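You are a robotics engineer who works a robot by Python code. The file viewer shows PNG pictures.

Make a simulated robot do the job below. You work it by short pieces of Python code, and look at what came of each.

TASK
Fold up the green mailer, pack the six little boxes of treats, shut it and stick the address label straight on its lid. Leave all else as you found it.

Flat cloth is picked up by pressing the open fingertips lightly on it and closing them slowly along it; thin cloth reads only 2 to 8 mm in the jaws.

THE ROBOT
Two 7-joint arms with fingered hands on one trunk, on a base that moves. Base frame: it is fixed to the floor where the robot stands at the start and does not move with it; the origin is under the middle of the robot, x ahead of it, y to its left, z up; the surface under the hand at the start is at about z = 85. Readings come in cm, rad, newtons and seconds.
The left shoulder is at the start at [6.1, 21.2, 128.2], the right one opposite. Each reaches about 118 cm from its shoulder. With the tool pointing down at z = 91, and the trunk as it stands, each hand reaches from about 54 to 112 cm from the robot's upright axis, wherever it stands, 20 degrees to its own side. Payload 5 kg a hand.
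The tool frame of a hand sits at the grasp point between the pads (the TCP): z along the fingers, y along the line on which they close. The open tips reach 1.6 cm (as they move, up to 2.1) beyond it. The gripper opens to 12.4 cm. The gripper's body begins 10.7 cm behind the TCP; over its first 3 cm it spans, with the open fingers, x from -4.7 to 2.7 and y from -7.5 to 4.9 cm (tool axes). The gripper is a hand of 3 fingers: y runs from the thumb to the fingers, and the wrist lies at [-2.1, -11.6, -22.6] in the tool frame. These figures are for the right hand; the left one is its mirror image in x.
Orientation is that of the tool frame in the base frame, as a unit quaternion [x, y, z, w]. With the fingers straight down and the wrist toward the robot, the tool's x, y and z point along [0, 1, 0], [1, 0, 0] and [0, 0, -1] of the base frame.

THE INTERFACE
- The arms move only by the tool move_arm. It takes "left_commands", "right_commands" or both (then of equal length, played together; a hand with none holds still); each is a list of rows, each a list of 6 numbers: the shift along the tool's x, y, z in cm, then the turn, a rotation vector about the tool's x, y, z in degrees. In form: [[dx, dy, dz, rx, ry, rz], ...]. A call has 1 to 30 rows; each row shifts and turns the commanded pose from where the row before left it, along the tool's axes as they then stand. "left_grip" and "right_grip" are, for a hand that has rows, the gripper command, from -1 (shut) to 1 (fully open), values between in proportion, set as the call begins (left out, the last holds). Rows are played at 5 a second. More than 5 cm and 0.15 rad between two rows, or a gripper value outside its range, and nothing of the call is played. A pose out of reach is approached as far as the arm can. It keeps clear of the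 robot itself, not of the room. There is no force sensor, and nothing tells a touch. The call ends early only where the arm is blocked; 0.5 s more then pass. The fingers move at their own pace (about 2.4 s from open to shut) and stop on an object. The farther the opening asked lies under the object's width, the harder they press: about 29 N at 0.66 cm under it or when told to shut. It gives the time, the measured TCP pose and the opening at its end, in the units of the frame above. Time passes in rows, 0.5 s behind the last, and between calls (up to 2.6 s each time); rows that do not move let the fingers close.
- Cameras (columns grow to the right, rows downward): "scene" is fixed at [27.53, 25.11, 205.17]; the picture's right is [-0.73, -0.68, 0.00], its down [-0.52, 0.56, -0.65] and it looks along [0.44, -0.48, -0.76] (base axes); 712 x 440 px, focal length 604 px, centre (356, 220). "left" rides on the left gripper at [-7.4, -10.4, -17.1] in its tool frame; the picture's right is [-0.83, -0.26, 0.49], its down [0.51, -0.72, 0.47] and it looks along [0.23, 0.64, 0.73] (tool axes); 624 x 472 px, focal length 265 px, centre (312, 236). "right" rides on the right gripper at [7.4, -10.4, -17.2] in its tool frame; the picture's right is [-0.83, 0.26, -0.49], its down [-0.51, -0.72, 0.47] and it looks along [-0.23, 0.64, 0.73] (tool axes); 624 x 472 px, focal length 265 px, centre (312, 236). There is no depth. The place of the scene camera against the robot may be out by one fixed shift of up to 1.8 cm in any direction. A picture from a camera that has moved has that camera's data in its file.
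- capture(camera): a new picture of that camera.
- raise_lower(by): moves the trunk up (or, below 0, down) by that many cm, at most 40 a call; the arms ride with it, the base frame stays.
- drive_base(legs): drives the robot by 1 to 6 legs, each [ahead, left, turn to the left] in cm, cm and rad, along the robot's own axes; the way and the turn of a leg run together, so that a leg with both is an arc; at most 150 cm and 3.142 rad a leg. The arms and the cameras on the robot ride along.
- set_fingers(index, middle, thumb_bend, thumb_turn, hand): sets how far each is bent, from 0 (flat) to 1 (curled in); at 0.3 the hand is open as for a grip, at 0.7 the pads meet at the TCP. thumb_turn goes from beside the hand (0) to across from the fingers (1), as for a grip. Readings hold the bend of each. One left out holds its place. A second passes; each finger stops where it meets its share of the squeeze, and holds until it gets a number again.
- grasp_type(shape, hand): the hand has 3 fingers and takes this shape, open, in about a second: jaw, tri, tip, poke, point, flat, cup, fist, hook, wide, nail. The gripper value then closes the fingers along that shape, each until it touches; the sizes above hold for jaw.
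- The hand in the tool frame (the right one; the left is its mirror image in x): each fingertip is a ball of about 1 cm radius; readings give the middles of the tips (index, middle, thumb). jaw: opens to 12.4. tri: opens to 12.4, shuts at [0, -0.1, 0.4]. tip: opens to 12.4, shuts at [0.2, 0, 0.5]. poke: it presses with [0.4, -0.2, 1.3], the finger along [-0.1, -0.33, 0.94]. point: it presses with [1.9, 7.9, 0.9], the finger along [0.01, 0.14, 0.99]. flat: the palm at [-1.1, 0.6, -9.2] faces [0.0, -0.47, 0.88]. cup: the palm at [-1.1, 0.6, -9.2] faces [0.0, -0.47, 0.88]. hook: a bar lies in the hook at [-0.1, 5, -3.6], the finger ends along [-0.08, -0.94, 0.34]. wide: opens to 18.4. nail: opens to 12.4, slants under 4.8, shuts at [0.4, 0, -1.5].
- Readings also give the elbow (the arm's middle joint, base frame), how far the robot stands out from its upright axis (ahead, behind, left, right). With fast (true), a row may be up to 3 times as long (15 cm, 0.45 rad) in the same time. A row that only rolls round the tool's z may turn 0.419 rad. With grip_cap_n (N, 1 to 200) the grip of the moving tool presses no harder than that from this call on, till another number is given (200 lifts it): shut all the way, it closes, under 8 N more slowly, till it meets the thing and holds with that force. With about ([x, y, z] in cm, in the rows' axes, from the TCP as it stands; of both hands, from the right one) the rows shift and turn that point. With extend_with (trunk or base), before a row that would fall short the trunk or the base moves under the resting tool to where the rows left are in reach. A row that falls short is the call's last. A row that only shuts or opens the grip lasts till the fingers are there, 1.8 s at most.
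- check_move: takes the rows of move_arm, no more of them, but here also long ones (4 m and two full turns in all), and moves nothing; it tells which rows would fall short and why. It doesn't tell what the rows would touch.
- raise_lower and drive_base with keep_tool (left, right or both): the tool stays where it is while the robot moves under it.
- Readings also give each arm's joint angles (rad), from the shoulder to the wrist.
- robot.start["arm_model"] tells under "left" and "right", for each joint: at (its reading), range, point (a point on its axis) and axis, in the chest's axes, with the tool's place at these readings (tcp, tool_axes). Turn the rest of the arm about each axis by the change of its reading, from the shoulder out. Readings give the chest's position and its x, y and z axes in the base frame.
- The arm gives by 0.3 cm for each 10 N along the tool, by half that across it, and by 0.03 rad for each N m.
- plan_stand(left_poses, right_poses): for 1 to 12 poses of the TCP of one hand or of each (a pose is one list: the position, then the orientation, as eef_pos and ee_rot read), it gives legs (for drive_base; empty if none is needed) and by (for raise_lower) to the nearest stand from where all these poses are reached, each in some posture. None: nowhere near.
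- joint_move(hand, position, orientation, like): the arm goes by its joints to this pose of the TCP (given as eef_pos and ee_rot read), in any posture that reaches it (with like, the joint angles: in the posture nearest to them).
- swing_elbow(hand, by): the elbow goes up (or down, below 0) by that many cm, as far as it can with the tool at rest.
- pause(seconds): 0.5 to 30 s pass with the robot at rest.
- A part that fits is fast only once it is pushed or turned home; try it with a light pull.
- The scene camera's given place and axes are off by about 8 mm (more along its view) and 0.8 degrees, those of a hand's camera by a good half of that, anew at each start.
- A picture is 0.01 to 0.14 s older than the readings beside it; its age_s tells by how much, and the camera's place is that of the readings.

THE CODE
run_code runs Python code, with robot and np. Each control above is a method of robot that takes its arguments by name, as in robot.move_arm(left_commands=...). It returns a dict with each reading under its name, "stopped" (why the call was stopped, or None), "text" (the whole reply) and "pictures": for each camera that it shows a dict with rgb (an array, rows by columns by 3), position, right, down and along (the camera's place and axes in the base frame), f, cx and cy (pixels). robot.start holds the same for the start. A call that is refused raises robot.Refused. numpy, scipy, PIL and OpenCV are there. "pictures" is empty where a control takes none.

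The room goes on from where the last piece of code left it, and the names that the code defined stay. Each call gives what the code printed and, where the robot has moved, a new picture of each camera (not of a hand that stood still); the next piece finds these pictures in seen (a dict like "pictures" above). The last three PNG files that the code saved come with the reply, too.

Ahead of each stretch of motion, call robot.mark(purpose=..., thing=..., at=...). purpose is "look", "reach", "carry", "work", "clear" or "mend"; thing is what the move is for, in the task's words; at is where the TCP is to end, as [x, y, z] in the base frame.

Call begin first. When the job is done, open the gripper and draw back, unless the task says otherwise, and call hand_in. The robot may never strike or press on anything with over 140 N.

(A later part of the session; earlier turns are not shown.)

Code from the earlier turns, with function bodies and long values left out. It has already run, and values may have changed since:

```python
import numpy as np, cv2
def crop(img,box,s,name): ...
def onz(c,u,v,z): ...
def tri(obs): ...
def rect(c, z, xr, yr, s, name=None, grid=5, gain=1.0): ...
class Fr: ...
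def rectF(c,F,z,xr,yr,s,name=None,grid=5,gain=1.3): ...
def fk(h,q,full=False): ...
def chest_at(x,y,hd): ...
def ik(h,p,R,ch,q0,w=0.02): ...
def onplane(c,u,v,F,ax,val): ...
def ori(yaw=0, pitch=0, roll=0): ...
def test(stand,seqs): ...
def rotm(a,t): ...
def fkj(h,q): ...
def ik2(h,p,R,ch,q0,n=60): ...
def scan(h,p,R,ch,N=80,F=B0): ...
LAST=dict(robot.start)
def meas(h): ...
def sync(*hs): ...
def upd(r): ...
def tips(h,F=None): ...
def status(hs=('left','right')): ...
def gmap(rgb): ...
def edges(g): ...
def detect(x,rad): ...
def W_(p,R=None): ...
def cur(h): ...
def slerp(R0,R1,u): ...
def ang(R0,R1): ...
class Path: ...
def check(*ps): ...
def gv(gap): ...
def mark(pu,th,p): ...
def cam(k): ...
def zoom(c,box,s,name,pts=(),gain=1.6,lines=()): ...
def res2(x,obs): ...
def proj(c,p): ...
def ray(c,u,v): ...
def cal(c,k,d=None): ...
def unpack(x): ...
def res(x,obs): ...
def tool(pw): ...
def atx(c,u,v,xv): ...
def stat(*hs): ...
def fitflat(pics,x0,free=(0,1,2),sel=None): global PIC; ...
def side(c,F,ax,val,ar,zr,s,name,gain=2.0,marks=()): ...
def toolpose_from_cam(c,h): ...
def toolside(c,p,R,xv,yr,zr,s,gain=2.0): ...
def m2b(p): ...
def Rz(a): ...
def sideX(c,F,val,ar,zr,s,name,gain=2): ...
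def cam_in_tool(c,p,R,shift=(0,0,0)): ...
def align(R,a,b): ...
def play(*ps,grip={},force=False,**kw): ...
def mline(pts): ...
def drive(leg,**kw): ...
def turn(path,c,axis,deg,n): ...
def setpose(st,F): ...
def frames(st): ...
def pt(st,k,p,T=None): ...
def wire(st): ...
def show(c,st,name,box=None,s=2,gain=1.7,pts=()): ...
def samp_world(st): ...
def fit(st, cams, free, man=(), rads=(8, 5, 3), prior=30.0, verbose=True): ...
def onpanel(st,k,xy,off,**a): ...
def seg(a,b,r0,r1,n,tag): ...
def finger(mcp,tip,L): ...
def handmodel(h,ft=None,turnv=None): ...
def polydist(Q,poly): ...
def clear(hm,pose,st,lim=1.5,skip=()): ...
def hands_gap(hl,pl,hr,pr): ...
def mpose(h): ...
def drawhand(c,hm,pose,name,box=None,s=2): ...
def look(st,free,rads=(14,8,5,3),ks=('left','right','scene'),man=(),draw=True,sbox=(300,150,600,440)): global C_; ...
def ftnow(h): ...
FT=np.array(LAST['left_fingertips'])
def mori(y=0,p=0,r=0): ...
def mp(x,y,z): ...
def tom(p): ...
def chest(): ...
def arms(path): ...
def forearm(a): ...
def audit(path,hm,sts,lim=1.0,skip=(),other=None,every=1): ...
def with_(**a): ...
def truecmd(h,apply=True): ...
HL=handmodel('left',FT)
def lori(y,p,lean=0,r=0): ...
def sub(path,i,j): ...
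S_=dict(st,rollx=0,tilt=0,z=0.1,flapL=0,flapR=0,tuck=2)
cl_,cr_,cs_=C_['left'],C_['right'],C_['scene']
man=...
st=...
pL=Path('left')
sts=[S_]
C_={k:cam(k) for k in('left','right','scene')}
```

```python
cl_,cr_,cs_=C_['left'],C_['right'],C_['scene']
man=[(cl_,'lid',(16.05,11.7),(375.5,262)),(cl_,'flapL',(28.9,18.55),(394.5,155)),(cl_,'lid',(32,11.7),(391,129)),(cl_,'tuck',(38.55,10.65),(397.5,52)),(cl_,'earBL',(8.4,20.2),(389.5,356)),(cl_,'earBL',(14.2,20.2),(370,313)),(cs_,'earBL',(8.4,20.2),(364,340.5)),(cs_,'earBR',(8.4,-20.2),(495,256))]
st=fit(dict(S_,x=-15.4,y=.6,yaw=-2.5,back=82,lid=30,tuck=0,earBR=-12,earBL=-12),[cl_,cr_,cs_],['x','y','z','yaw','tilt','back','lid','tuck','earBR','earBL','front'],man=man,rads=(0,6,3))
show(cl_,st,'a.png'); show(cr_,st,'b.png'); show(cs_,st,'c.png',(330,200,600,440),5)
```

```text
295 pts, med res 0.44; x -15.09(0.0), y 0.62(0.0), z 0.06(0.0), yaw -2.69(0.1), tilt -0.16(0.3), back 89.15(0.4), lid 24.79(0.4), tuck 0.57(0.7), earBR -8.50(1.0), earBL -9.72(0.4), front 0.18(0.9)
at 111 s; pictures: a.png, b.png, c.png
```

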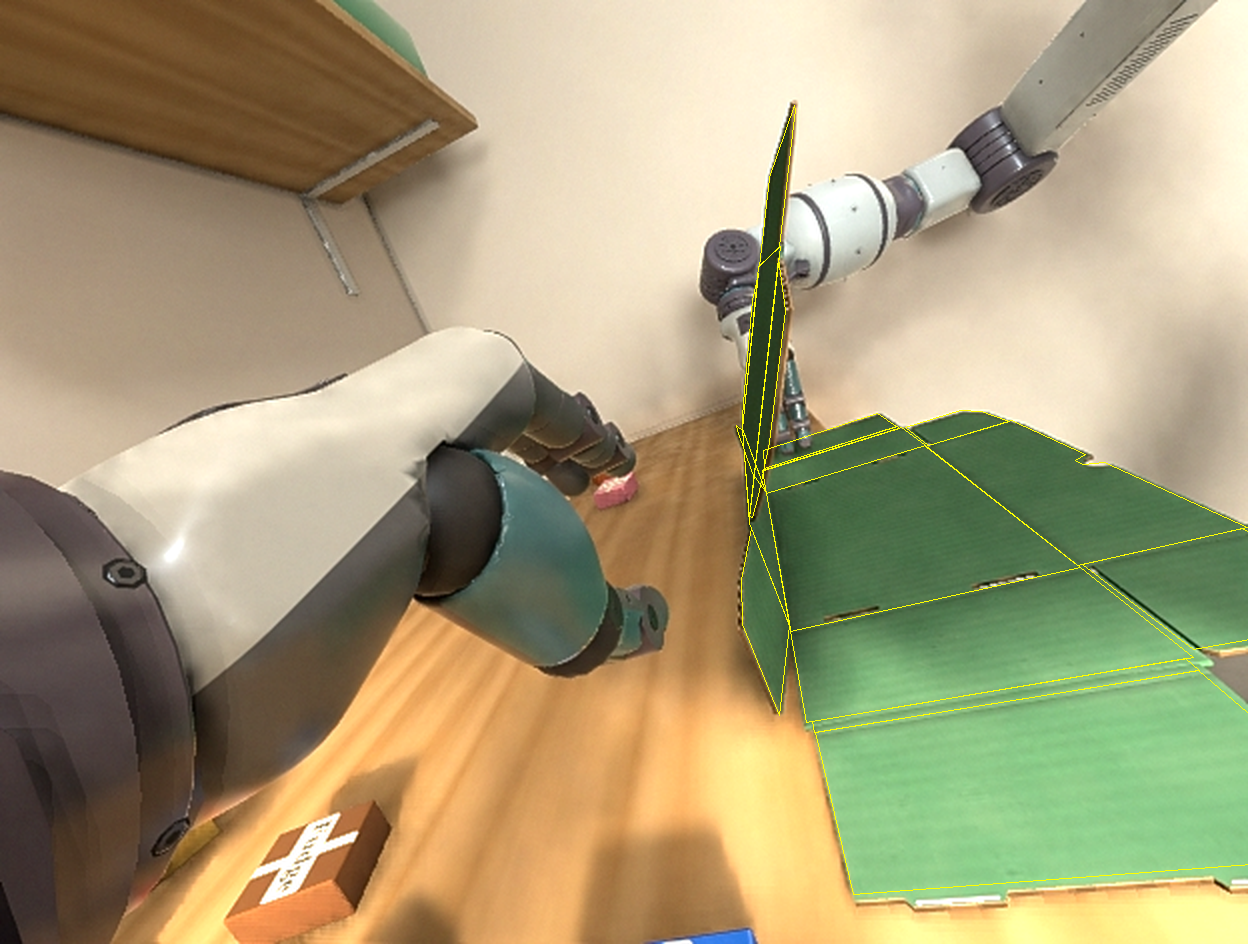

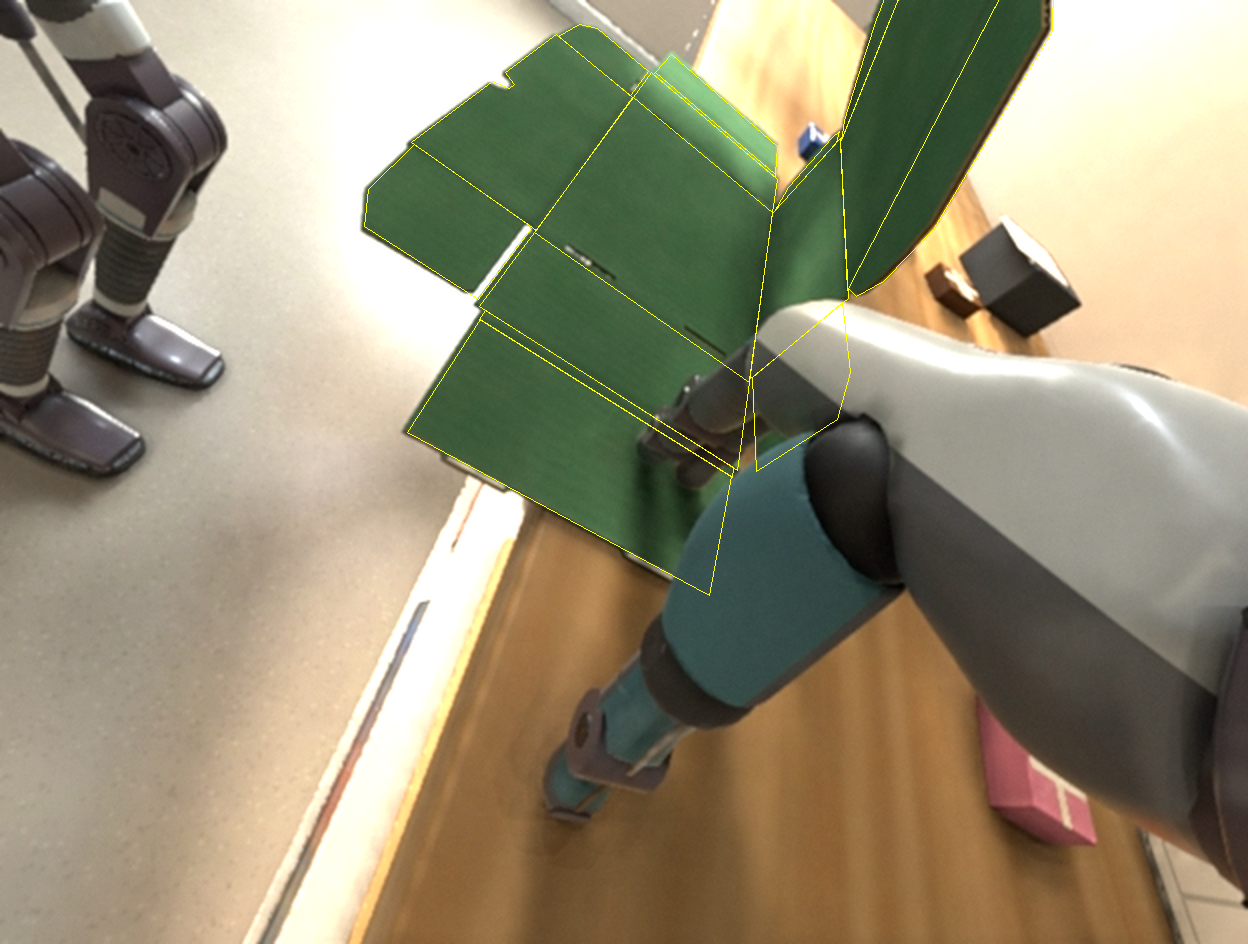

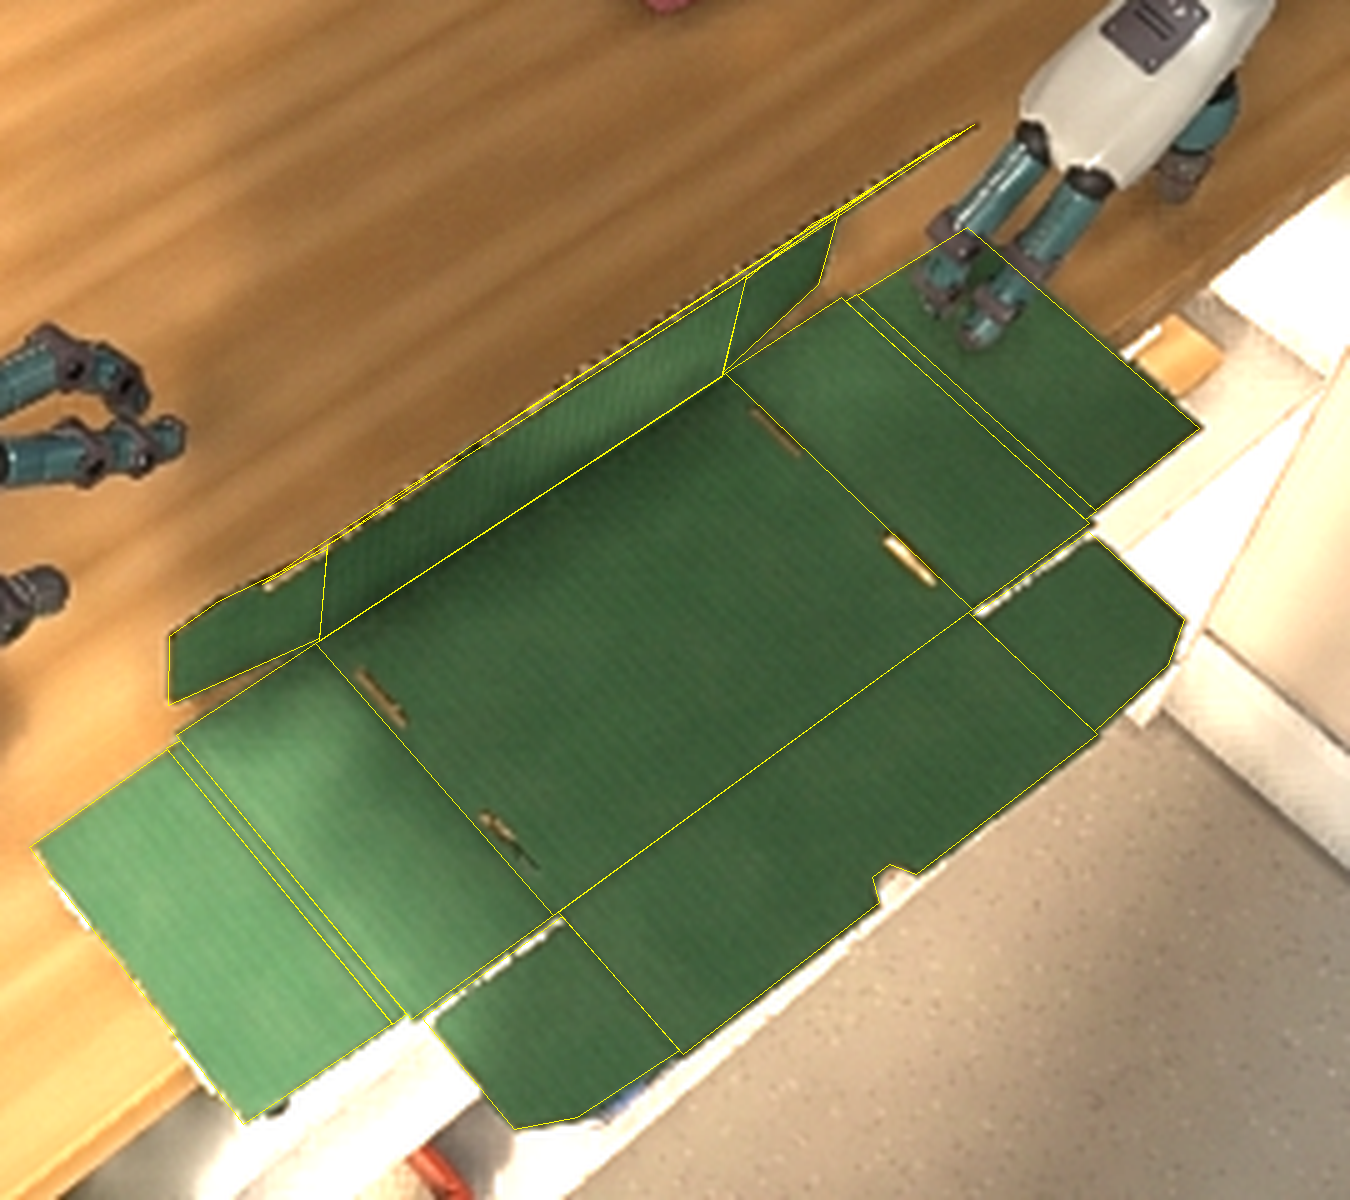

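```python
S_=dict(st,tilt=0,z=0.1,front=0); truecmd('left'); truecmd('right')
FR=np.array(LAST['right_fingertips']); HR=handmodel('right')
pR=Path('right').to(mp(0.6,-2.5,2.1),lori(88,0.9,10),about=FR[0],via=[mp(1,-23,5),mp(-1.5,-3,5)],v=3.2).to(mp(0.6,-2.5,0.6),about=FR[0],n=3)
print((FR@pR.P[-1][1].T+pR.P[-1][0]).round(2).tolist())
audit(pR,HR,[S_],1.0,every=2)
FM=FT[:2].mean(0)
def earpath(h,ear,hm,ft,angs,yawf,pitchf,rho=5.9,zc=3.8,start=None,st=None,**kw):
    # fingertips on the ear's outer face; whichever tip is nearer touches
    path=Path(h,start); sts=[]; sx=1 if 'B' in ear else -1; sy=1 if ear[-1]=='L' else -1
    for a in angs:
        s=dict(st or S_); s[ear]=a; s.update({k:f(a) for k,f in kw.items()}); sts.append(s)
        R=mori(yawf(a),pitchf(a)); Rp,tp=frames(s)[ear]; n=-Rp[:,2]
        i=int(np.argmin(ft[:2]@R.T@n)); other=(ft[1-i]-ft[i])@R.T@Rp[:,1]*sy
        q=pt(s,ear,(sx*(8.15+zc),sy*(12.5+rho-max(0,other)*0.35),-1.15)); path.to(q,R,about=ft[i],n=1)
    return path,[sts[0]]+sts
ANG=[-22,-9,5,20,35,50,65,80,95,108,120,131,140]
yf=lambda a:np.interp(a,[-20,40,140],[-90,-88,-50]); pf=lambda a:np.interp(a,[0,140],[14,12])
pe,sts=earpath('left','earBL',HL,FT,ANG,yf,pf)
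pL=Path('left').to(pe.P[1][0],pe.P[1][1],via=[cur('left')[0]+[0,4,-2]],v=2.6)
audit(pL,HL,[S_],1.2,every=2)
pe.P=pe.P[1:]; sts=sts[1:]
audit(pe,HL,sts,0.8,other=(HR,sub(pR,len(pR),len(pR))))
```

```text
left cmd offset [-0.1   0.06 -0.01] spread [0.05 0.02 0.03]
right cmd offset [ 0.05 -0.02  0.06] spread [0.03 0.01 0.03]
[[-14.61, -1.9, 0.6], [-12.34, -1.93, 0.85], [-15.03, -16.36, 0.61]]
0 el [-55. -54.  24.] m0.66  tab middleT -0.7  innerR/middleT -0.9 innerR/indexT -0.8 innerR/middle3 0.2 innerR/index3 0.3
2 el [-55. -54.  24.] m0.71    
4 el [-54. -53.  23.] m0.61    flapR/palm 0.5
6 el [-53. -52.  21.] m0.54    flapR/palm 0.4
8 el [-51. -49.  18.] m0.54  tab thumbT 1.1  flapR/flange -0.7 flapR/palm 0.8 base/indexT 0.9 sideR/thumbT 0.9
10 el [-51. -49.  18.] m0.55  tab thumbT 0.1  flapR/flange -0.4 base/indexT -0.1 sideR/thumbT -0.1 base/middleT 0.2 flapR/wrist 0.4 base/index3 0.9
0 el [-41.  61.  21.] m0.52    
2 el [-40.  61.  23.] m0.65    
4 el [-39.  61.  23.] m0.78    
0 el [-39.  60.  23.] m0.81  tab thumbT 0.9  earBL/index2 -0.4 earBL/index3 -0.2 earBL/indexT 0.1
1 el [-40.  61.  23.] m0.82  tab thumbT 0.9  earBL/index2 -0.1 earBL/index3 -0.1 earBL/indexT 0.1
2 el [-41.  62.  24.] m0.84  tab thumbT 0.9  earBL/index2 -0.0 earBL/index3 -0.0 earBL/indexT 0.1
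3 el [-42.  64.  24.] m0.86  tab thumbT 1.0  earBL/index2 0.1 earBL/index3 0.1 earBL/indexT 0.1
4 el [-43.  64.  24.] m0.89  tab thumbT 1.0  earBL/index3 0.1 earBL/indexT 0.1 earBL/index2 0.2
5 el [-45.  66.  24.] m0.83  tab thumbT 1.1  earBL/indexT 0.1 earBL/index2 0.2 earBL/index3 0.2
6 el [-46.  67.  25.] m0.72  tab thumbT 1.1  earBL/indexT 0.1 earBL/index3 0.2 earBL/index2 0.3
7 el [-47.  68.  25.] m0.63  tab thumbT 1.1  earBL/indexT 0.1 earBL/index3 0.2 earBL/index2 0.3
8 el [-48.  69.  25.] m0.55  tab thumbT 1.2  earBL/indexT 0.1 earBL/index3 0.2 earBL/index2 0.4 earBL/middleT 0.7
9 el [-48.  68.  25.] m0.49  tab thumbT 1.2  earBL/indexT 0.1 earBL/index3 0.2 earBL/index2 0.4 earBL/middleT 0.4 earBL/middle3 0.5 earBL/middle2 0.7
10 el [-47.  68.  25.] m0.45  tab thumbT 1.2  earBL/indexT 0.1 earBL/middleT 0.1 earBL/index3 0.2 earBL/middle3 0.2 earBL/index2 0.4 earBL/middle2 0.4
11 el [-47.  67.  24.] m0.39  tab thumbT 1.3  earBL/middleT 0.1 earBL/middle3 0.2 earBL/middle2 0.3 earBL/indexT 0.4 earBL/index3 0.5 earBL/index2 0.7
12 el [-47.  66.  22.] m0.37  tab thumbT 1.3  earBL/middleT 0.1 earBL/middle3 0.2 earBL/middle2 0.3 earBL/indexT 0.6 earBL/index3 0.8
at 111 s; pictures: scene
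```

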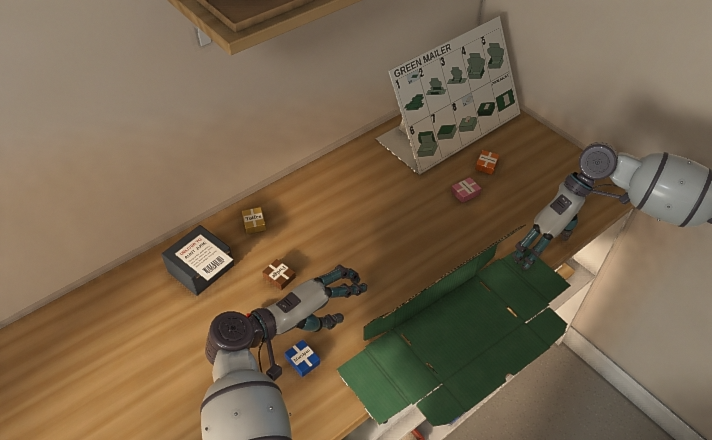

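```python
mark('reach','back left ear of the green mailer',pL.P[-1][0])
r=play(pL,pR); stat('right')
mark('work','back left ear of the green mailer',pe.P[-1][0])
r=play(pe); stat()
st=look(dict(sts[-1],back=84),['x','y','z','yaw','tilt','back','lid'],rads=(12,6,3),sbox=(330,200,600,440))
```

```text
right tcp [-14.53  -8.94   1.45] dev [-0.06  0.12  0.48] rot dev [-0.13 -0.15  0.2 ] gap 11.89 [0.3, 0.3, 0.33, 0.97]
   tips [[-14.76, -1.76, 1.01], [-12.43, -1.88, 1.32], [-15.05, -16.34, 1.07]] elbow [-51. -49.  18.] q [ 0.97  0.92 -0.73  1.97  1.4  -1.13 -0.84]
left tcp [-16.13  14.56   2.96] dev [0.03 0.12 0.  ] rot dev [-0.   -0.23 -0.13] gap 6.68 [0.31, 0.31, 0.69, 1.0]
   tips [[-12.98, 8.42, 3.86], [-10.67, 10.02, 3.88], [-16.88, 15.51, 2.35]] elbow [-47.  66.  22.] q [ 1.18  0.93 -1.11  2.14  0.89 -0.79  0.24]
right tcp [-14.62  -8.86   1.46] dev [-0.15  0.2   0.49] rot dev [-0.28 -0.15  0.53] gap 11.6 [0.3, 0.3, 0.36, 0.98]
   tips [[-14.87, -1.73, 0.98], [-12.6, -1.75, 1.33], [-15.07, -16.08, 1.12]] elbow [-51. -49.  18.] q [ 0.98  0.92 -0.73  1.97  1.4  -1.14 -0.84]
204 pts, med res 0.34; x -15.20(0.0), y 0.98(0.0), z 0.20(0.0), yaw -1.65(0.0), tilt 0.59(0.2), back 77.96(0.6), lid 29.61(0.6)
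at 119 s; pictures: scene, right, left, a.png, b.png, c.png
```

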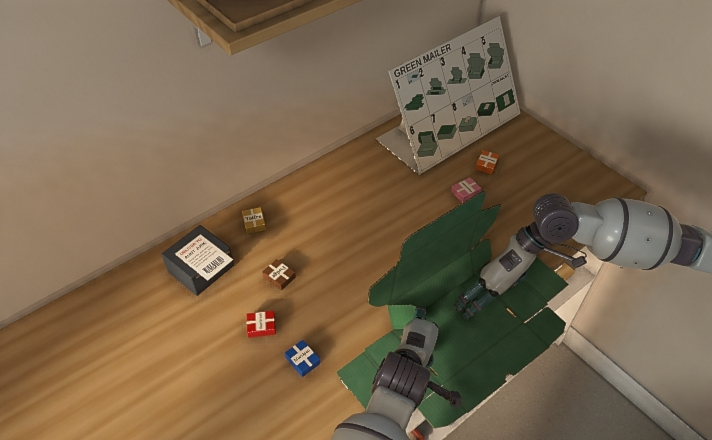

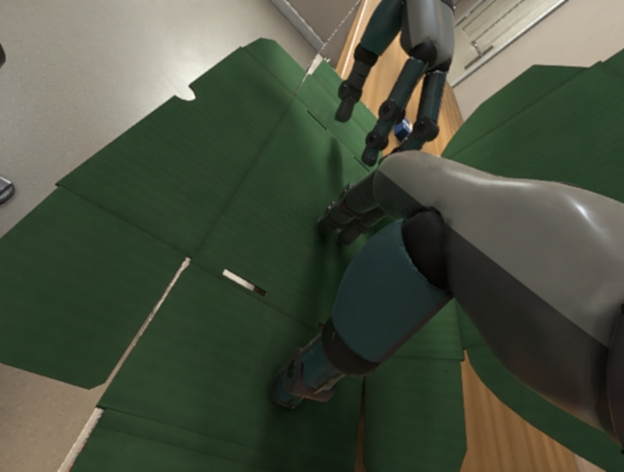

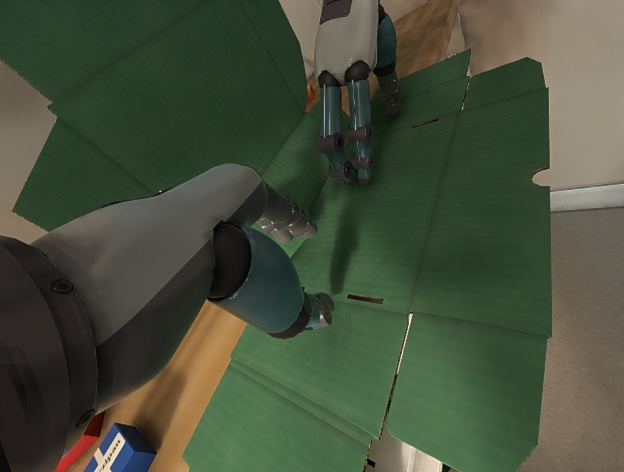

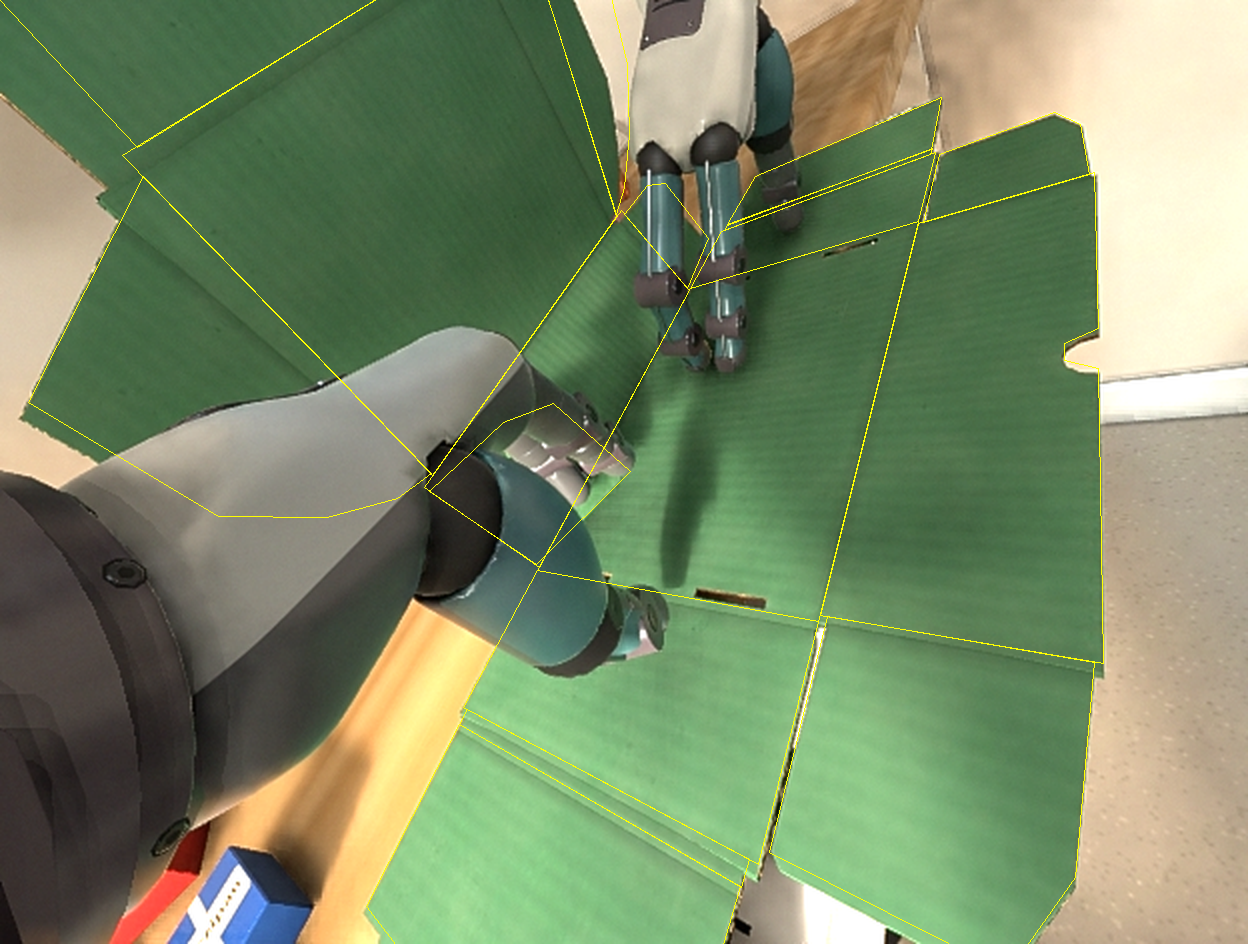

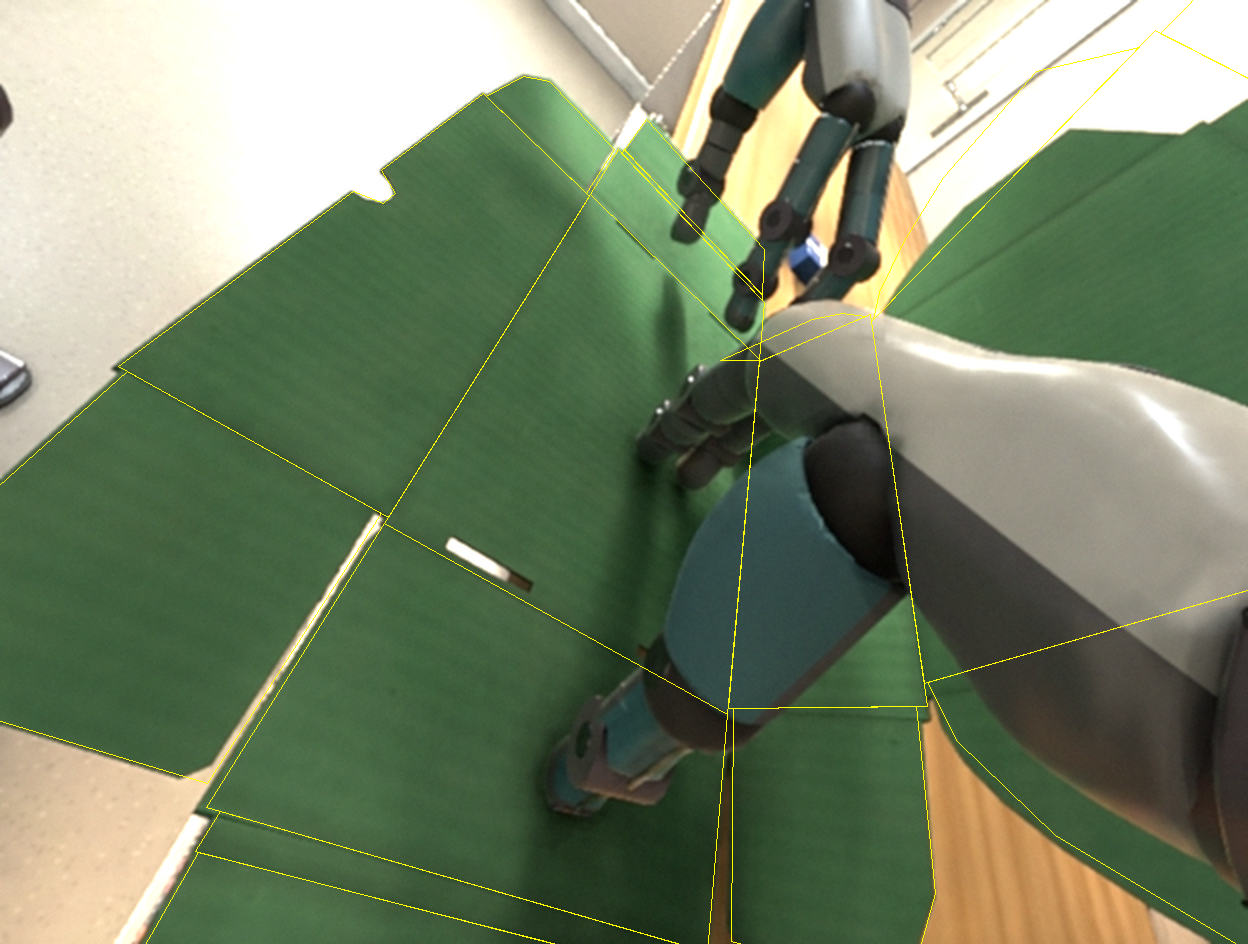

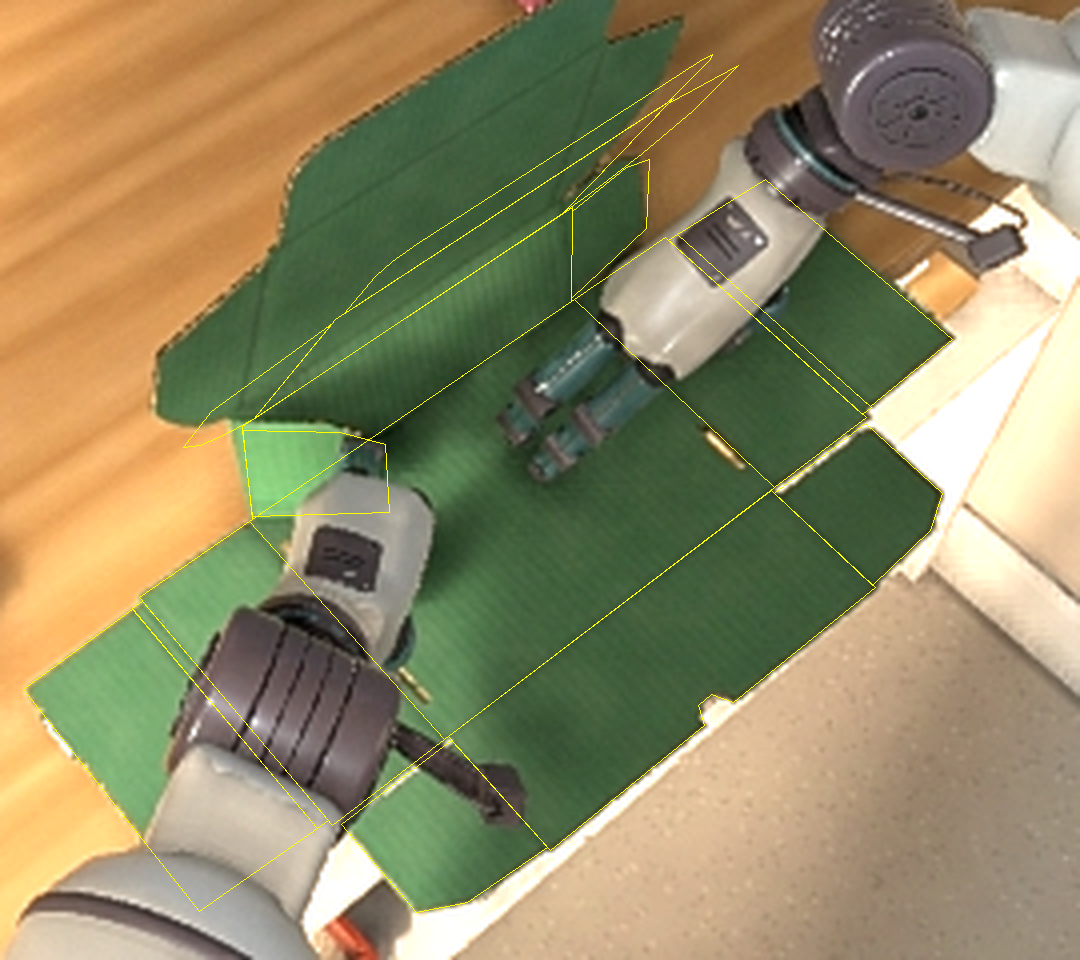

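```python
cl_,cr_,cs_=C_['left'],C_['right'],C_['scene']
man=[(cl_,'lid',(32,11.7),(49,99)),(cl_,'flapL',(28.9,18.55),(11,209)),(cr_,'flapL',(28.9,18.55),(535,64.5)),(cs_,'flapR',(28.9,-18.55),(330+682/4,200+19/4)),(cl_,'earBL',(8.4,20.2),(316,235.5)),(cs_,'earBL',(15.7,12.5),(330+233/4,200+423/4)),(cs_,'earBL',(15.35,17.8),(330+338/4,200+428/4))]
st=fit(dict(st,back=73,lid=18),[cl_,cr_,cs_],['x','y','z','yaw','back','lid','tuck','earBL','earBR'],man=man,rads=(0,6,3))
S_=dict(st,tilt=0,z=0.1); print(clear(HL,mpose('left'),st))
# leave the ear along its arc, then go below the front wall
TL=FT[2]
def frontpose(a,y,yaw,pitch,rho=6.3,st=None):
    s=dict(st or S_,front=a); return pt(s,'front',(-8.15-rho,y,-1.3)),mori(yaw,pitch),s
pL=Path('left').to(mp(1.2,12.5,4.6),mori(-52,14),about=FT[0],n=2).to(mp(-1.5,17,6),mori(-52,18),about=FT[0],n=2)
q,R,s=frontpose(-4,8.5,-50,30)
pL.to(q+[-3.6,1.5,0],R,about=TL,via=[mp(-17,17,4.5),mp(-19.5,12,3.5)],v=3.0).to(q,about=TL,n=2)
sr=dict(S_,back=89,lid=25,earBL=80)
audit(pL,HL,[S_,S_,sr],1.0)
check(pL)
```

```text
261 pts, med res 0.37; x -15.21(0.0), y 0.94(0.0), z 0.11(0.0), yaw -1.71(0.0), back 70.19(0.5), lid 23.31(0.8), tuck -0.87(0.9), earBL 132.93(1.3), earBR -9.78(0.8)
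earBL/middleT -0.3 earBL/indexT 0.1 earBL/middle3 0.1 earBL/middle2 0.4 earBL/index3 0.6 earBL/index2 1.1 sideL/thumbT 1.2
0 el [-47.  66.  22.] m0.37  tab thumbT 1.3  earBL/middleT -0.3 earBL/middle3 0.0 earBL/indexT 0.1 earBL/middle2 0.4 earBL/index3 0.6
1 el [-49.  68.  23.] m0.36  tab thumbT 1.5  
2 el [-51.  70.  25.] m0.35  tab thumbT 1.6  earBL/middleT -0.5 earBL/middle3 -0.4 earBL/middle2 -0.3 earBL/index2 -0.0 earBL/index3 -0.0 earBL/indexT 0.1
3 el [-54.  72.  27.] m0.32    earBL/indexT 0.1 earBL/index3 0.4 earBL/index2 0.9
4 el [-56.  74.  29.] m0.30    
5 el [-57.  74.  29.] m0.24    
6 el [-58.  74.  28.] m0.18    
7 el [-59.  74.  27.] m0.13    
8 el [-60.  73.  25.] m0.08    
9 el [-61.  73.  23.] m0.05    
10 el [-62.  71.  20.] m0.03    
11 el [-63.  70.  17.] m0.05    
12 el [-64.  68.  15.] m0.11    
13 el [-62.  67.  14.] m0.14    front/thumb3 0.4 front/thumbT 0.6
14 el [-60.  67.  14.] m0.17    front/thumb2 -0.6 front/thumb3 -0.6 earFL/thumb2 0.5 earFL/thumb3 0.5 front/thumbT 0.6
14 rows; every row is in reach
left fingertips at the last pose, as now bent (base frame): [[47.7, -39.2, 87.3], [50.4, -37.7, 86.9], [45.2, -32.5, 83.4]]
at 121 s; pictures: scene
```

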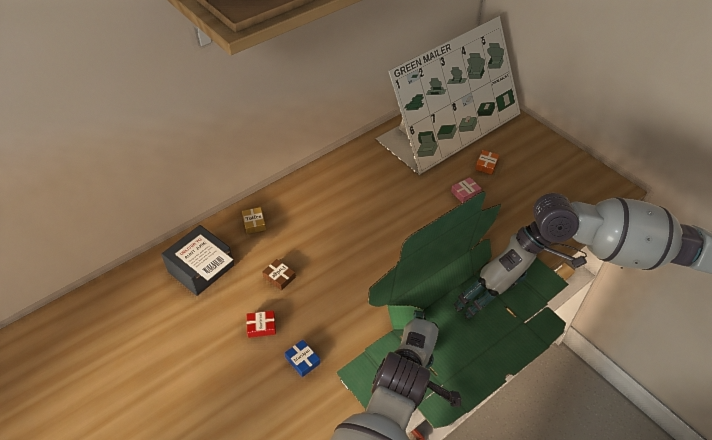

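```python
pL=Path('left').to(mp(1.0,12.3,4.4),mori(-52,14),about=FT[0],n=2).to(mp(-0.6,17.2,5.2),mori(-52,16),about=FT[0],n=2).to(mp(-3.0,19,6.2),mori(-52,19),about=FT[0],n=1)
mark('clear','back left ear of the green mailer',pL.P[-1][0])
r=play(pL)
st=look(dict(S_,back=86,lid=25,earBL=75),['x','y','z','yaw','back','lid','tuck'],rads=(14,8,3),sbox=(330,200,600,440))
```

```text
214 pts, med res 0.53; x -15.28(0.0), y 1.14(0.0), z 0.18(0.0), yaw -1.64(0.1), back 75.58(1.0), lid 37.51(2.1), tuck -0.87(30.0)
at 125 s; pictures: scene, left, a.png, b.png, c.png
```

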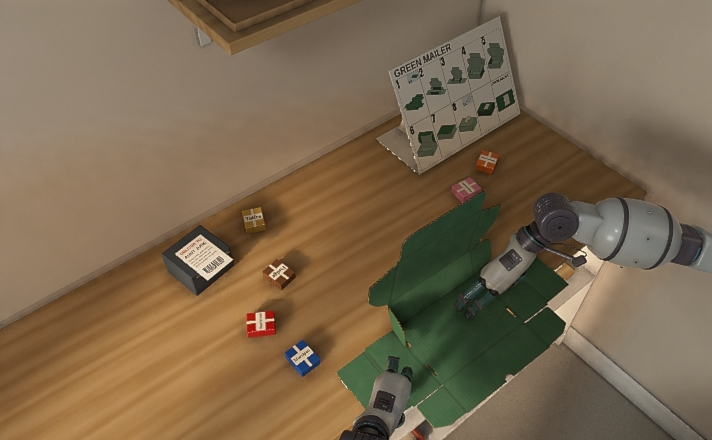

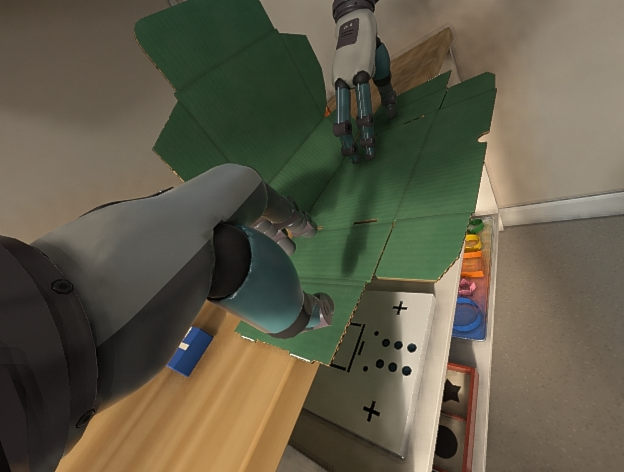

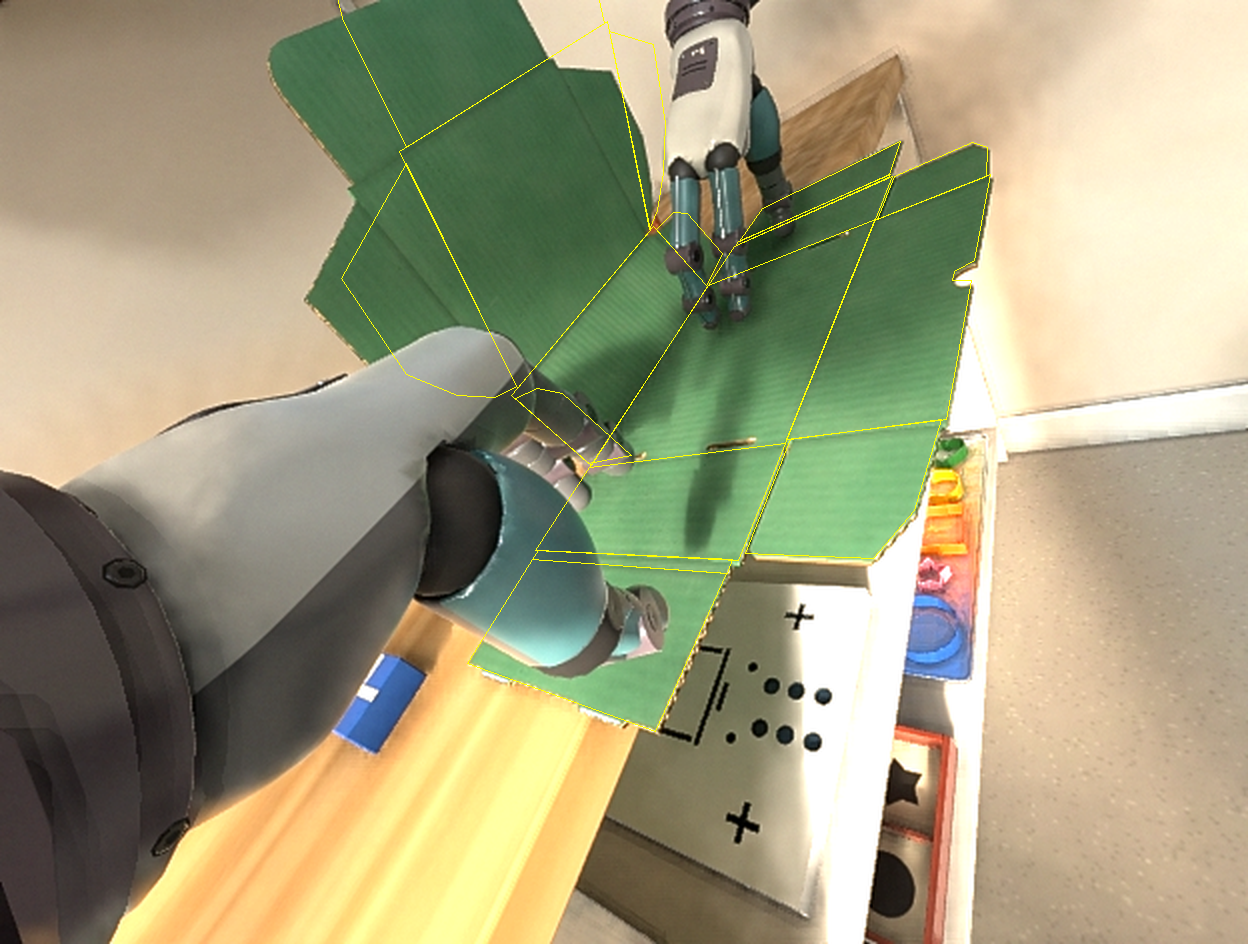

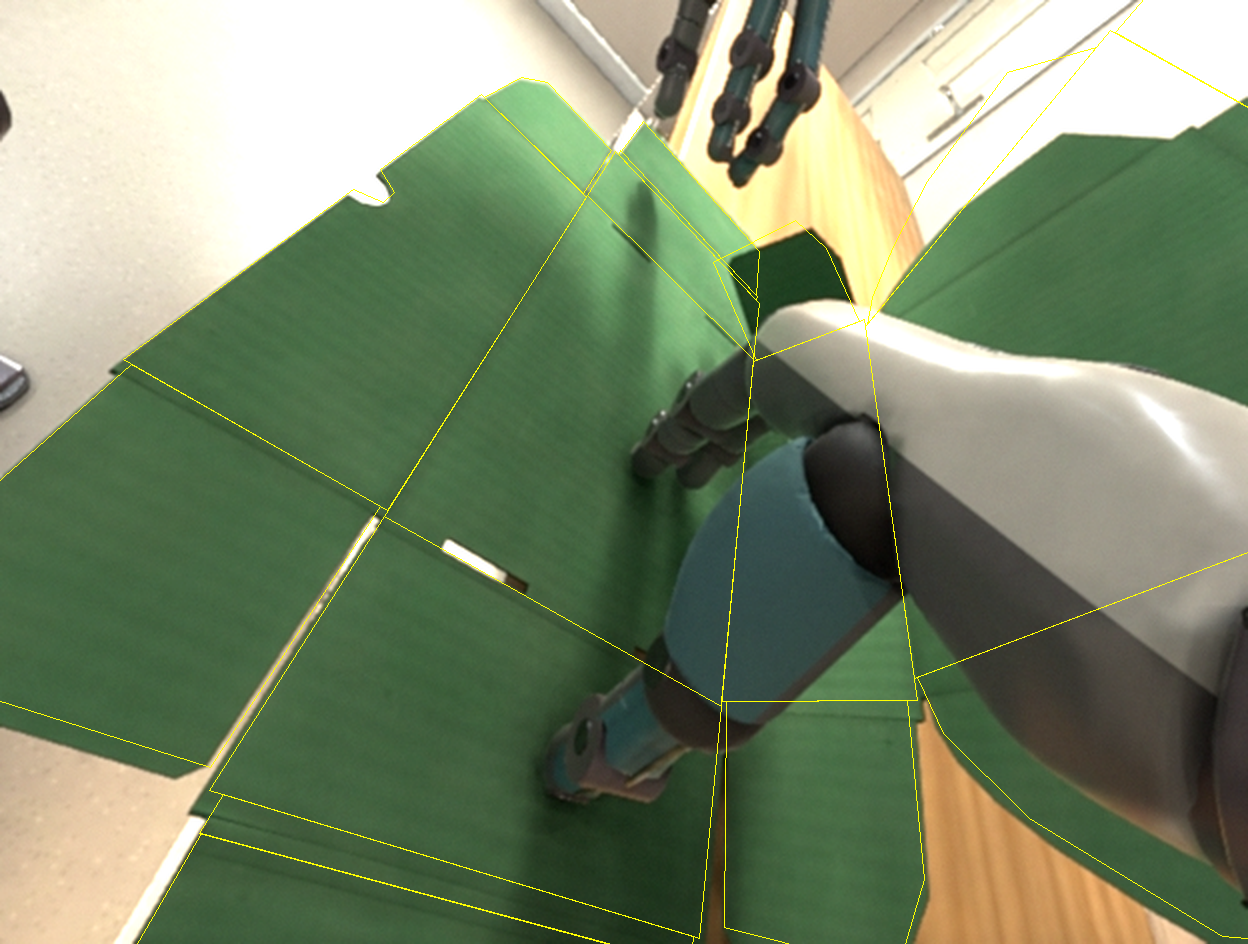

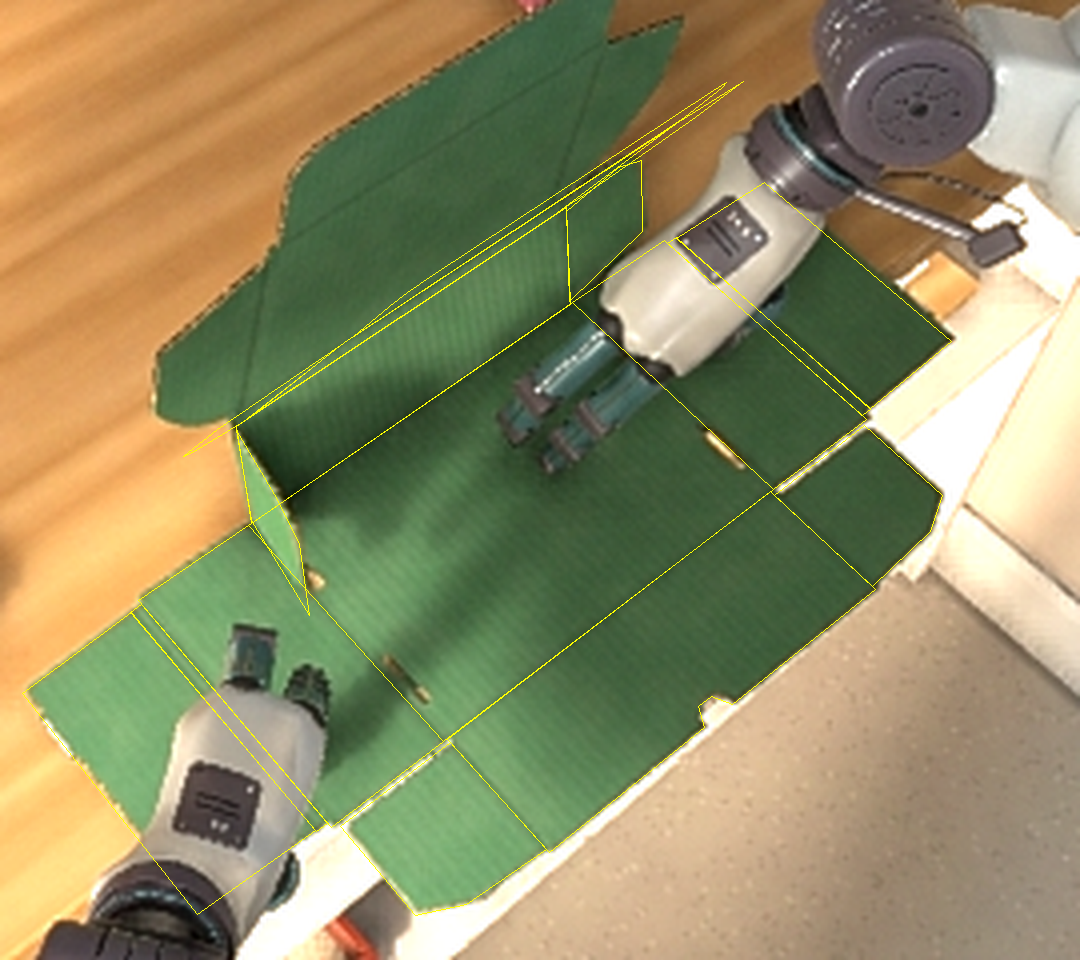

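```python
cl_,cr_,cs_=C_['left'],C_['right'],C_['scene']
man=[(cl_,'lid',(32,11.7),(174,94)),(cl_,'flapL',(28.9,18.55),(152,150)),(cr_,'flapL',(28.9,18.55),(531,67)),(cs_,'flapR',(28.9,-18.55),(330+682/4,200+19/4)),(cr_,'earBL',(8.4,20.2),(365,131.5)),(cr_,'earBL',(14.2,20.2),(405.5,114))]
st=fit(dict(st,back=71,lid=23),[cl_,cr_,cs_],['x','y','z','yaw','back','lid','tuck','earBL','earBR'],man=man,rads=(0,6,3))
S_=dict(st,tilt=0,z=0.1)
q,R,s=frontpose(-5,8.8,-52,36,6.6)
pL=Path('left').to(q+[-3.4,1.8,0],R,about=TL,via=[mp(-15,20,5.5),mp(-19.3,13,4)],v=3.0).to(q,about=TL,n=2)
audit(pL,HL,[S_],1.0,every=2)
pf_=Path('left',pL.P[-1]); sts=[S_]
for a in [4,14,25,37,50,63,76,89,101,113,124,133,140]:
    q,R,s=frontpose(a,8.8,np.interp(a,[0,60,140],[-52,-42,-22]),np.interp(a,[0,60,140],[36,28,26]),np.interp(a,[0,40],[6.6,6.2])); sts.append(s); pf_.to(q,R,about=TL,n=1)
audit(pf_,HL,sts,0.9,other=(HR,Path('right')))
print(clear(HR,mpose('right'),sts[-1],2,skip=('base','sideR')))
check(pL)
```

```text
283 pts, med res 0.48; x -15.25(0.0), y 1.03(0.0), z 0.04(0.0), yaw -1.74(0.1), back 70.65(0.6), lid 22.82(0.9), tuck 0.26(0.8), earBL 50.77(1.9), earBR -11.06(1.1)
0 el [-59.  75.  31.] m0.28    
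2 el [-60.  75.  30.] m0.17    
4 el [-62.  74.  27.] m0.09    
6 el [-65.  72.  21.] m0.06    
8 el [-67.  69.  15.] m0.14    
10 el [-63.  67.  14.] m0.20    front/thumb2 -0.2 front/thumb3 -0.2 earFL/thumb2 0.3 earFL/thumb3 0.3 front/thumbT 0.7
0 el [-64.  67.  13.] m0.20    front/thumb2 -0.2 front/thumb3 -0.2 earFL/thumb2 0.3 earFL/thumb3 0.3 front/thumbT 0.7
1 el [-64.  67.  13.] m0.17    front/thumb3 -0.5 front/thumb2 -0.1 front/thumbT 0.2 earFL/thumb2 0.4 earFL/thumb3 0.4
2 el [-63.  67.  13.] m0.14    front/thumb3 -0.4 front/thumb2 0.1 front/thumbT 0.2 earFL/thumb2 0.7 earFL/thumb3 0.7
3 el [-63.  66.  13.] m0.11    front/thumb3 -0.1 front/thumbT 0.2 front/thumb2 0.4
4 el [-62.  66.  12.] m0.08    front/thumb3 0.1 front/thumbT 0.2 front/thumb2 0.8
5 el [-61.  65.  11.] m0.06    front/thumbT 0.2 front/thumb3 0.5
6 el [-60.  64.  11.] m0.06    front/thumbT 0.2 front/thumb3 0.8
7 el [-59.  63.  10.] m0.06    front/thumbT 0.2
8 el [-58.  61.   8.] m0.06    front/thumbT 0.2
9 el [-58.  60.   7.] m0.08    front/thumbT 0.2
10 el [-57.  58.   6.] m0.10    front/thumbT 0.2
11 el [-57.  57.   6.] m0.12    front/thumbT 0.2
12 el [-57.  56.   5.] m0.14    front/thumbT 0.2
13 el [-57.  55.   4.] m0.15    front/thumbT 0.2
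front/index1 0.9 front/index2 0.9 earFR/thumb2 1.4 earFR/thumb3 1.6 front/index3 1.8
10 rows; every row is in reach
left fingertips at the last pose, as now bent (base frame): [[47.1, -38.5, 87.9], [49.9, -37.1, 87.4], [45.0, -32.0, 83.3]]
at 128 s; pictures: scene
```

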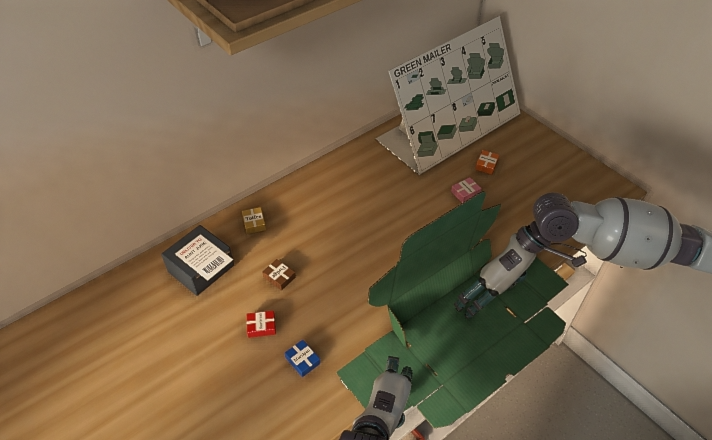

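```python
mark('reach','front wall of the green mailer',pL.P[-1][0])
r=play(pL)
mark('work','front wall of the green mailer',pf_.P[-1][0])
r=play(pf_); stat()
C_={k:cam(k) for k in('left','right','scene')}
st=dict(sts[-1],earBL=70)
show(C_['left'],st,'a.png'); show(C_['right'],st,'b.png'); show(C_['scene'],st,'c.png',(330,200,600,440),4)
```

```text
left tcp [-18.63   9.49   6.15] dev [-0.22  0.03  0.25] rot dev [-0.1  -0.15  0.14] gap 8.53 [0.31, 0.32, 0.45, 1.0]
   tips [[-13.27, 5.85, 8.68], [-12.12, 8.7, 8.29], [-21.08, 10.36, 4.37]] elbow [-57.  55.   5.] q [ 0.68  0.61 -0.77  2.37  0.02 -1.14  0.69]
right tcp [-14.49  -8.93   1.71] dev [-0.02  0.12  0.74] rot dev [ 0.15 -0.26 -0.36] gap 10.91 [0.36, 0.3, 0.38, 0.97]
   tips [[-14.62, -2.76, 1.07], [-12.25, -2.07, 1.67], [-15.4, -15.64, 1.28]] elbow [-51. -49.  18.] q [ 0.98  0.92 -0.73  1.97  1.4  -1.13 -0.83]
at 137 s; pictures: scene, left, a.png, b.png, c.png
```

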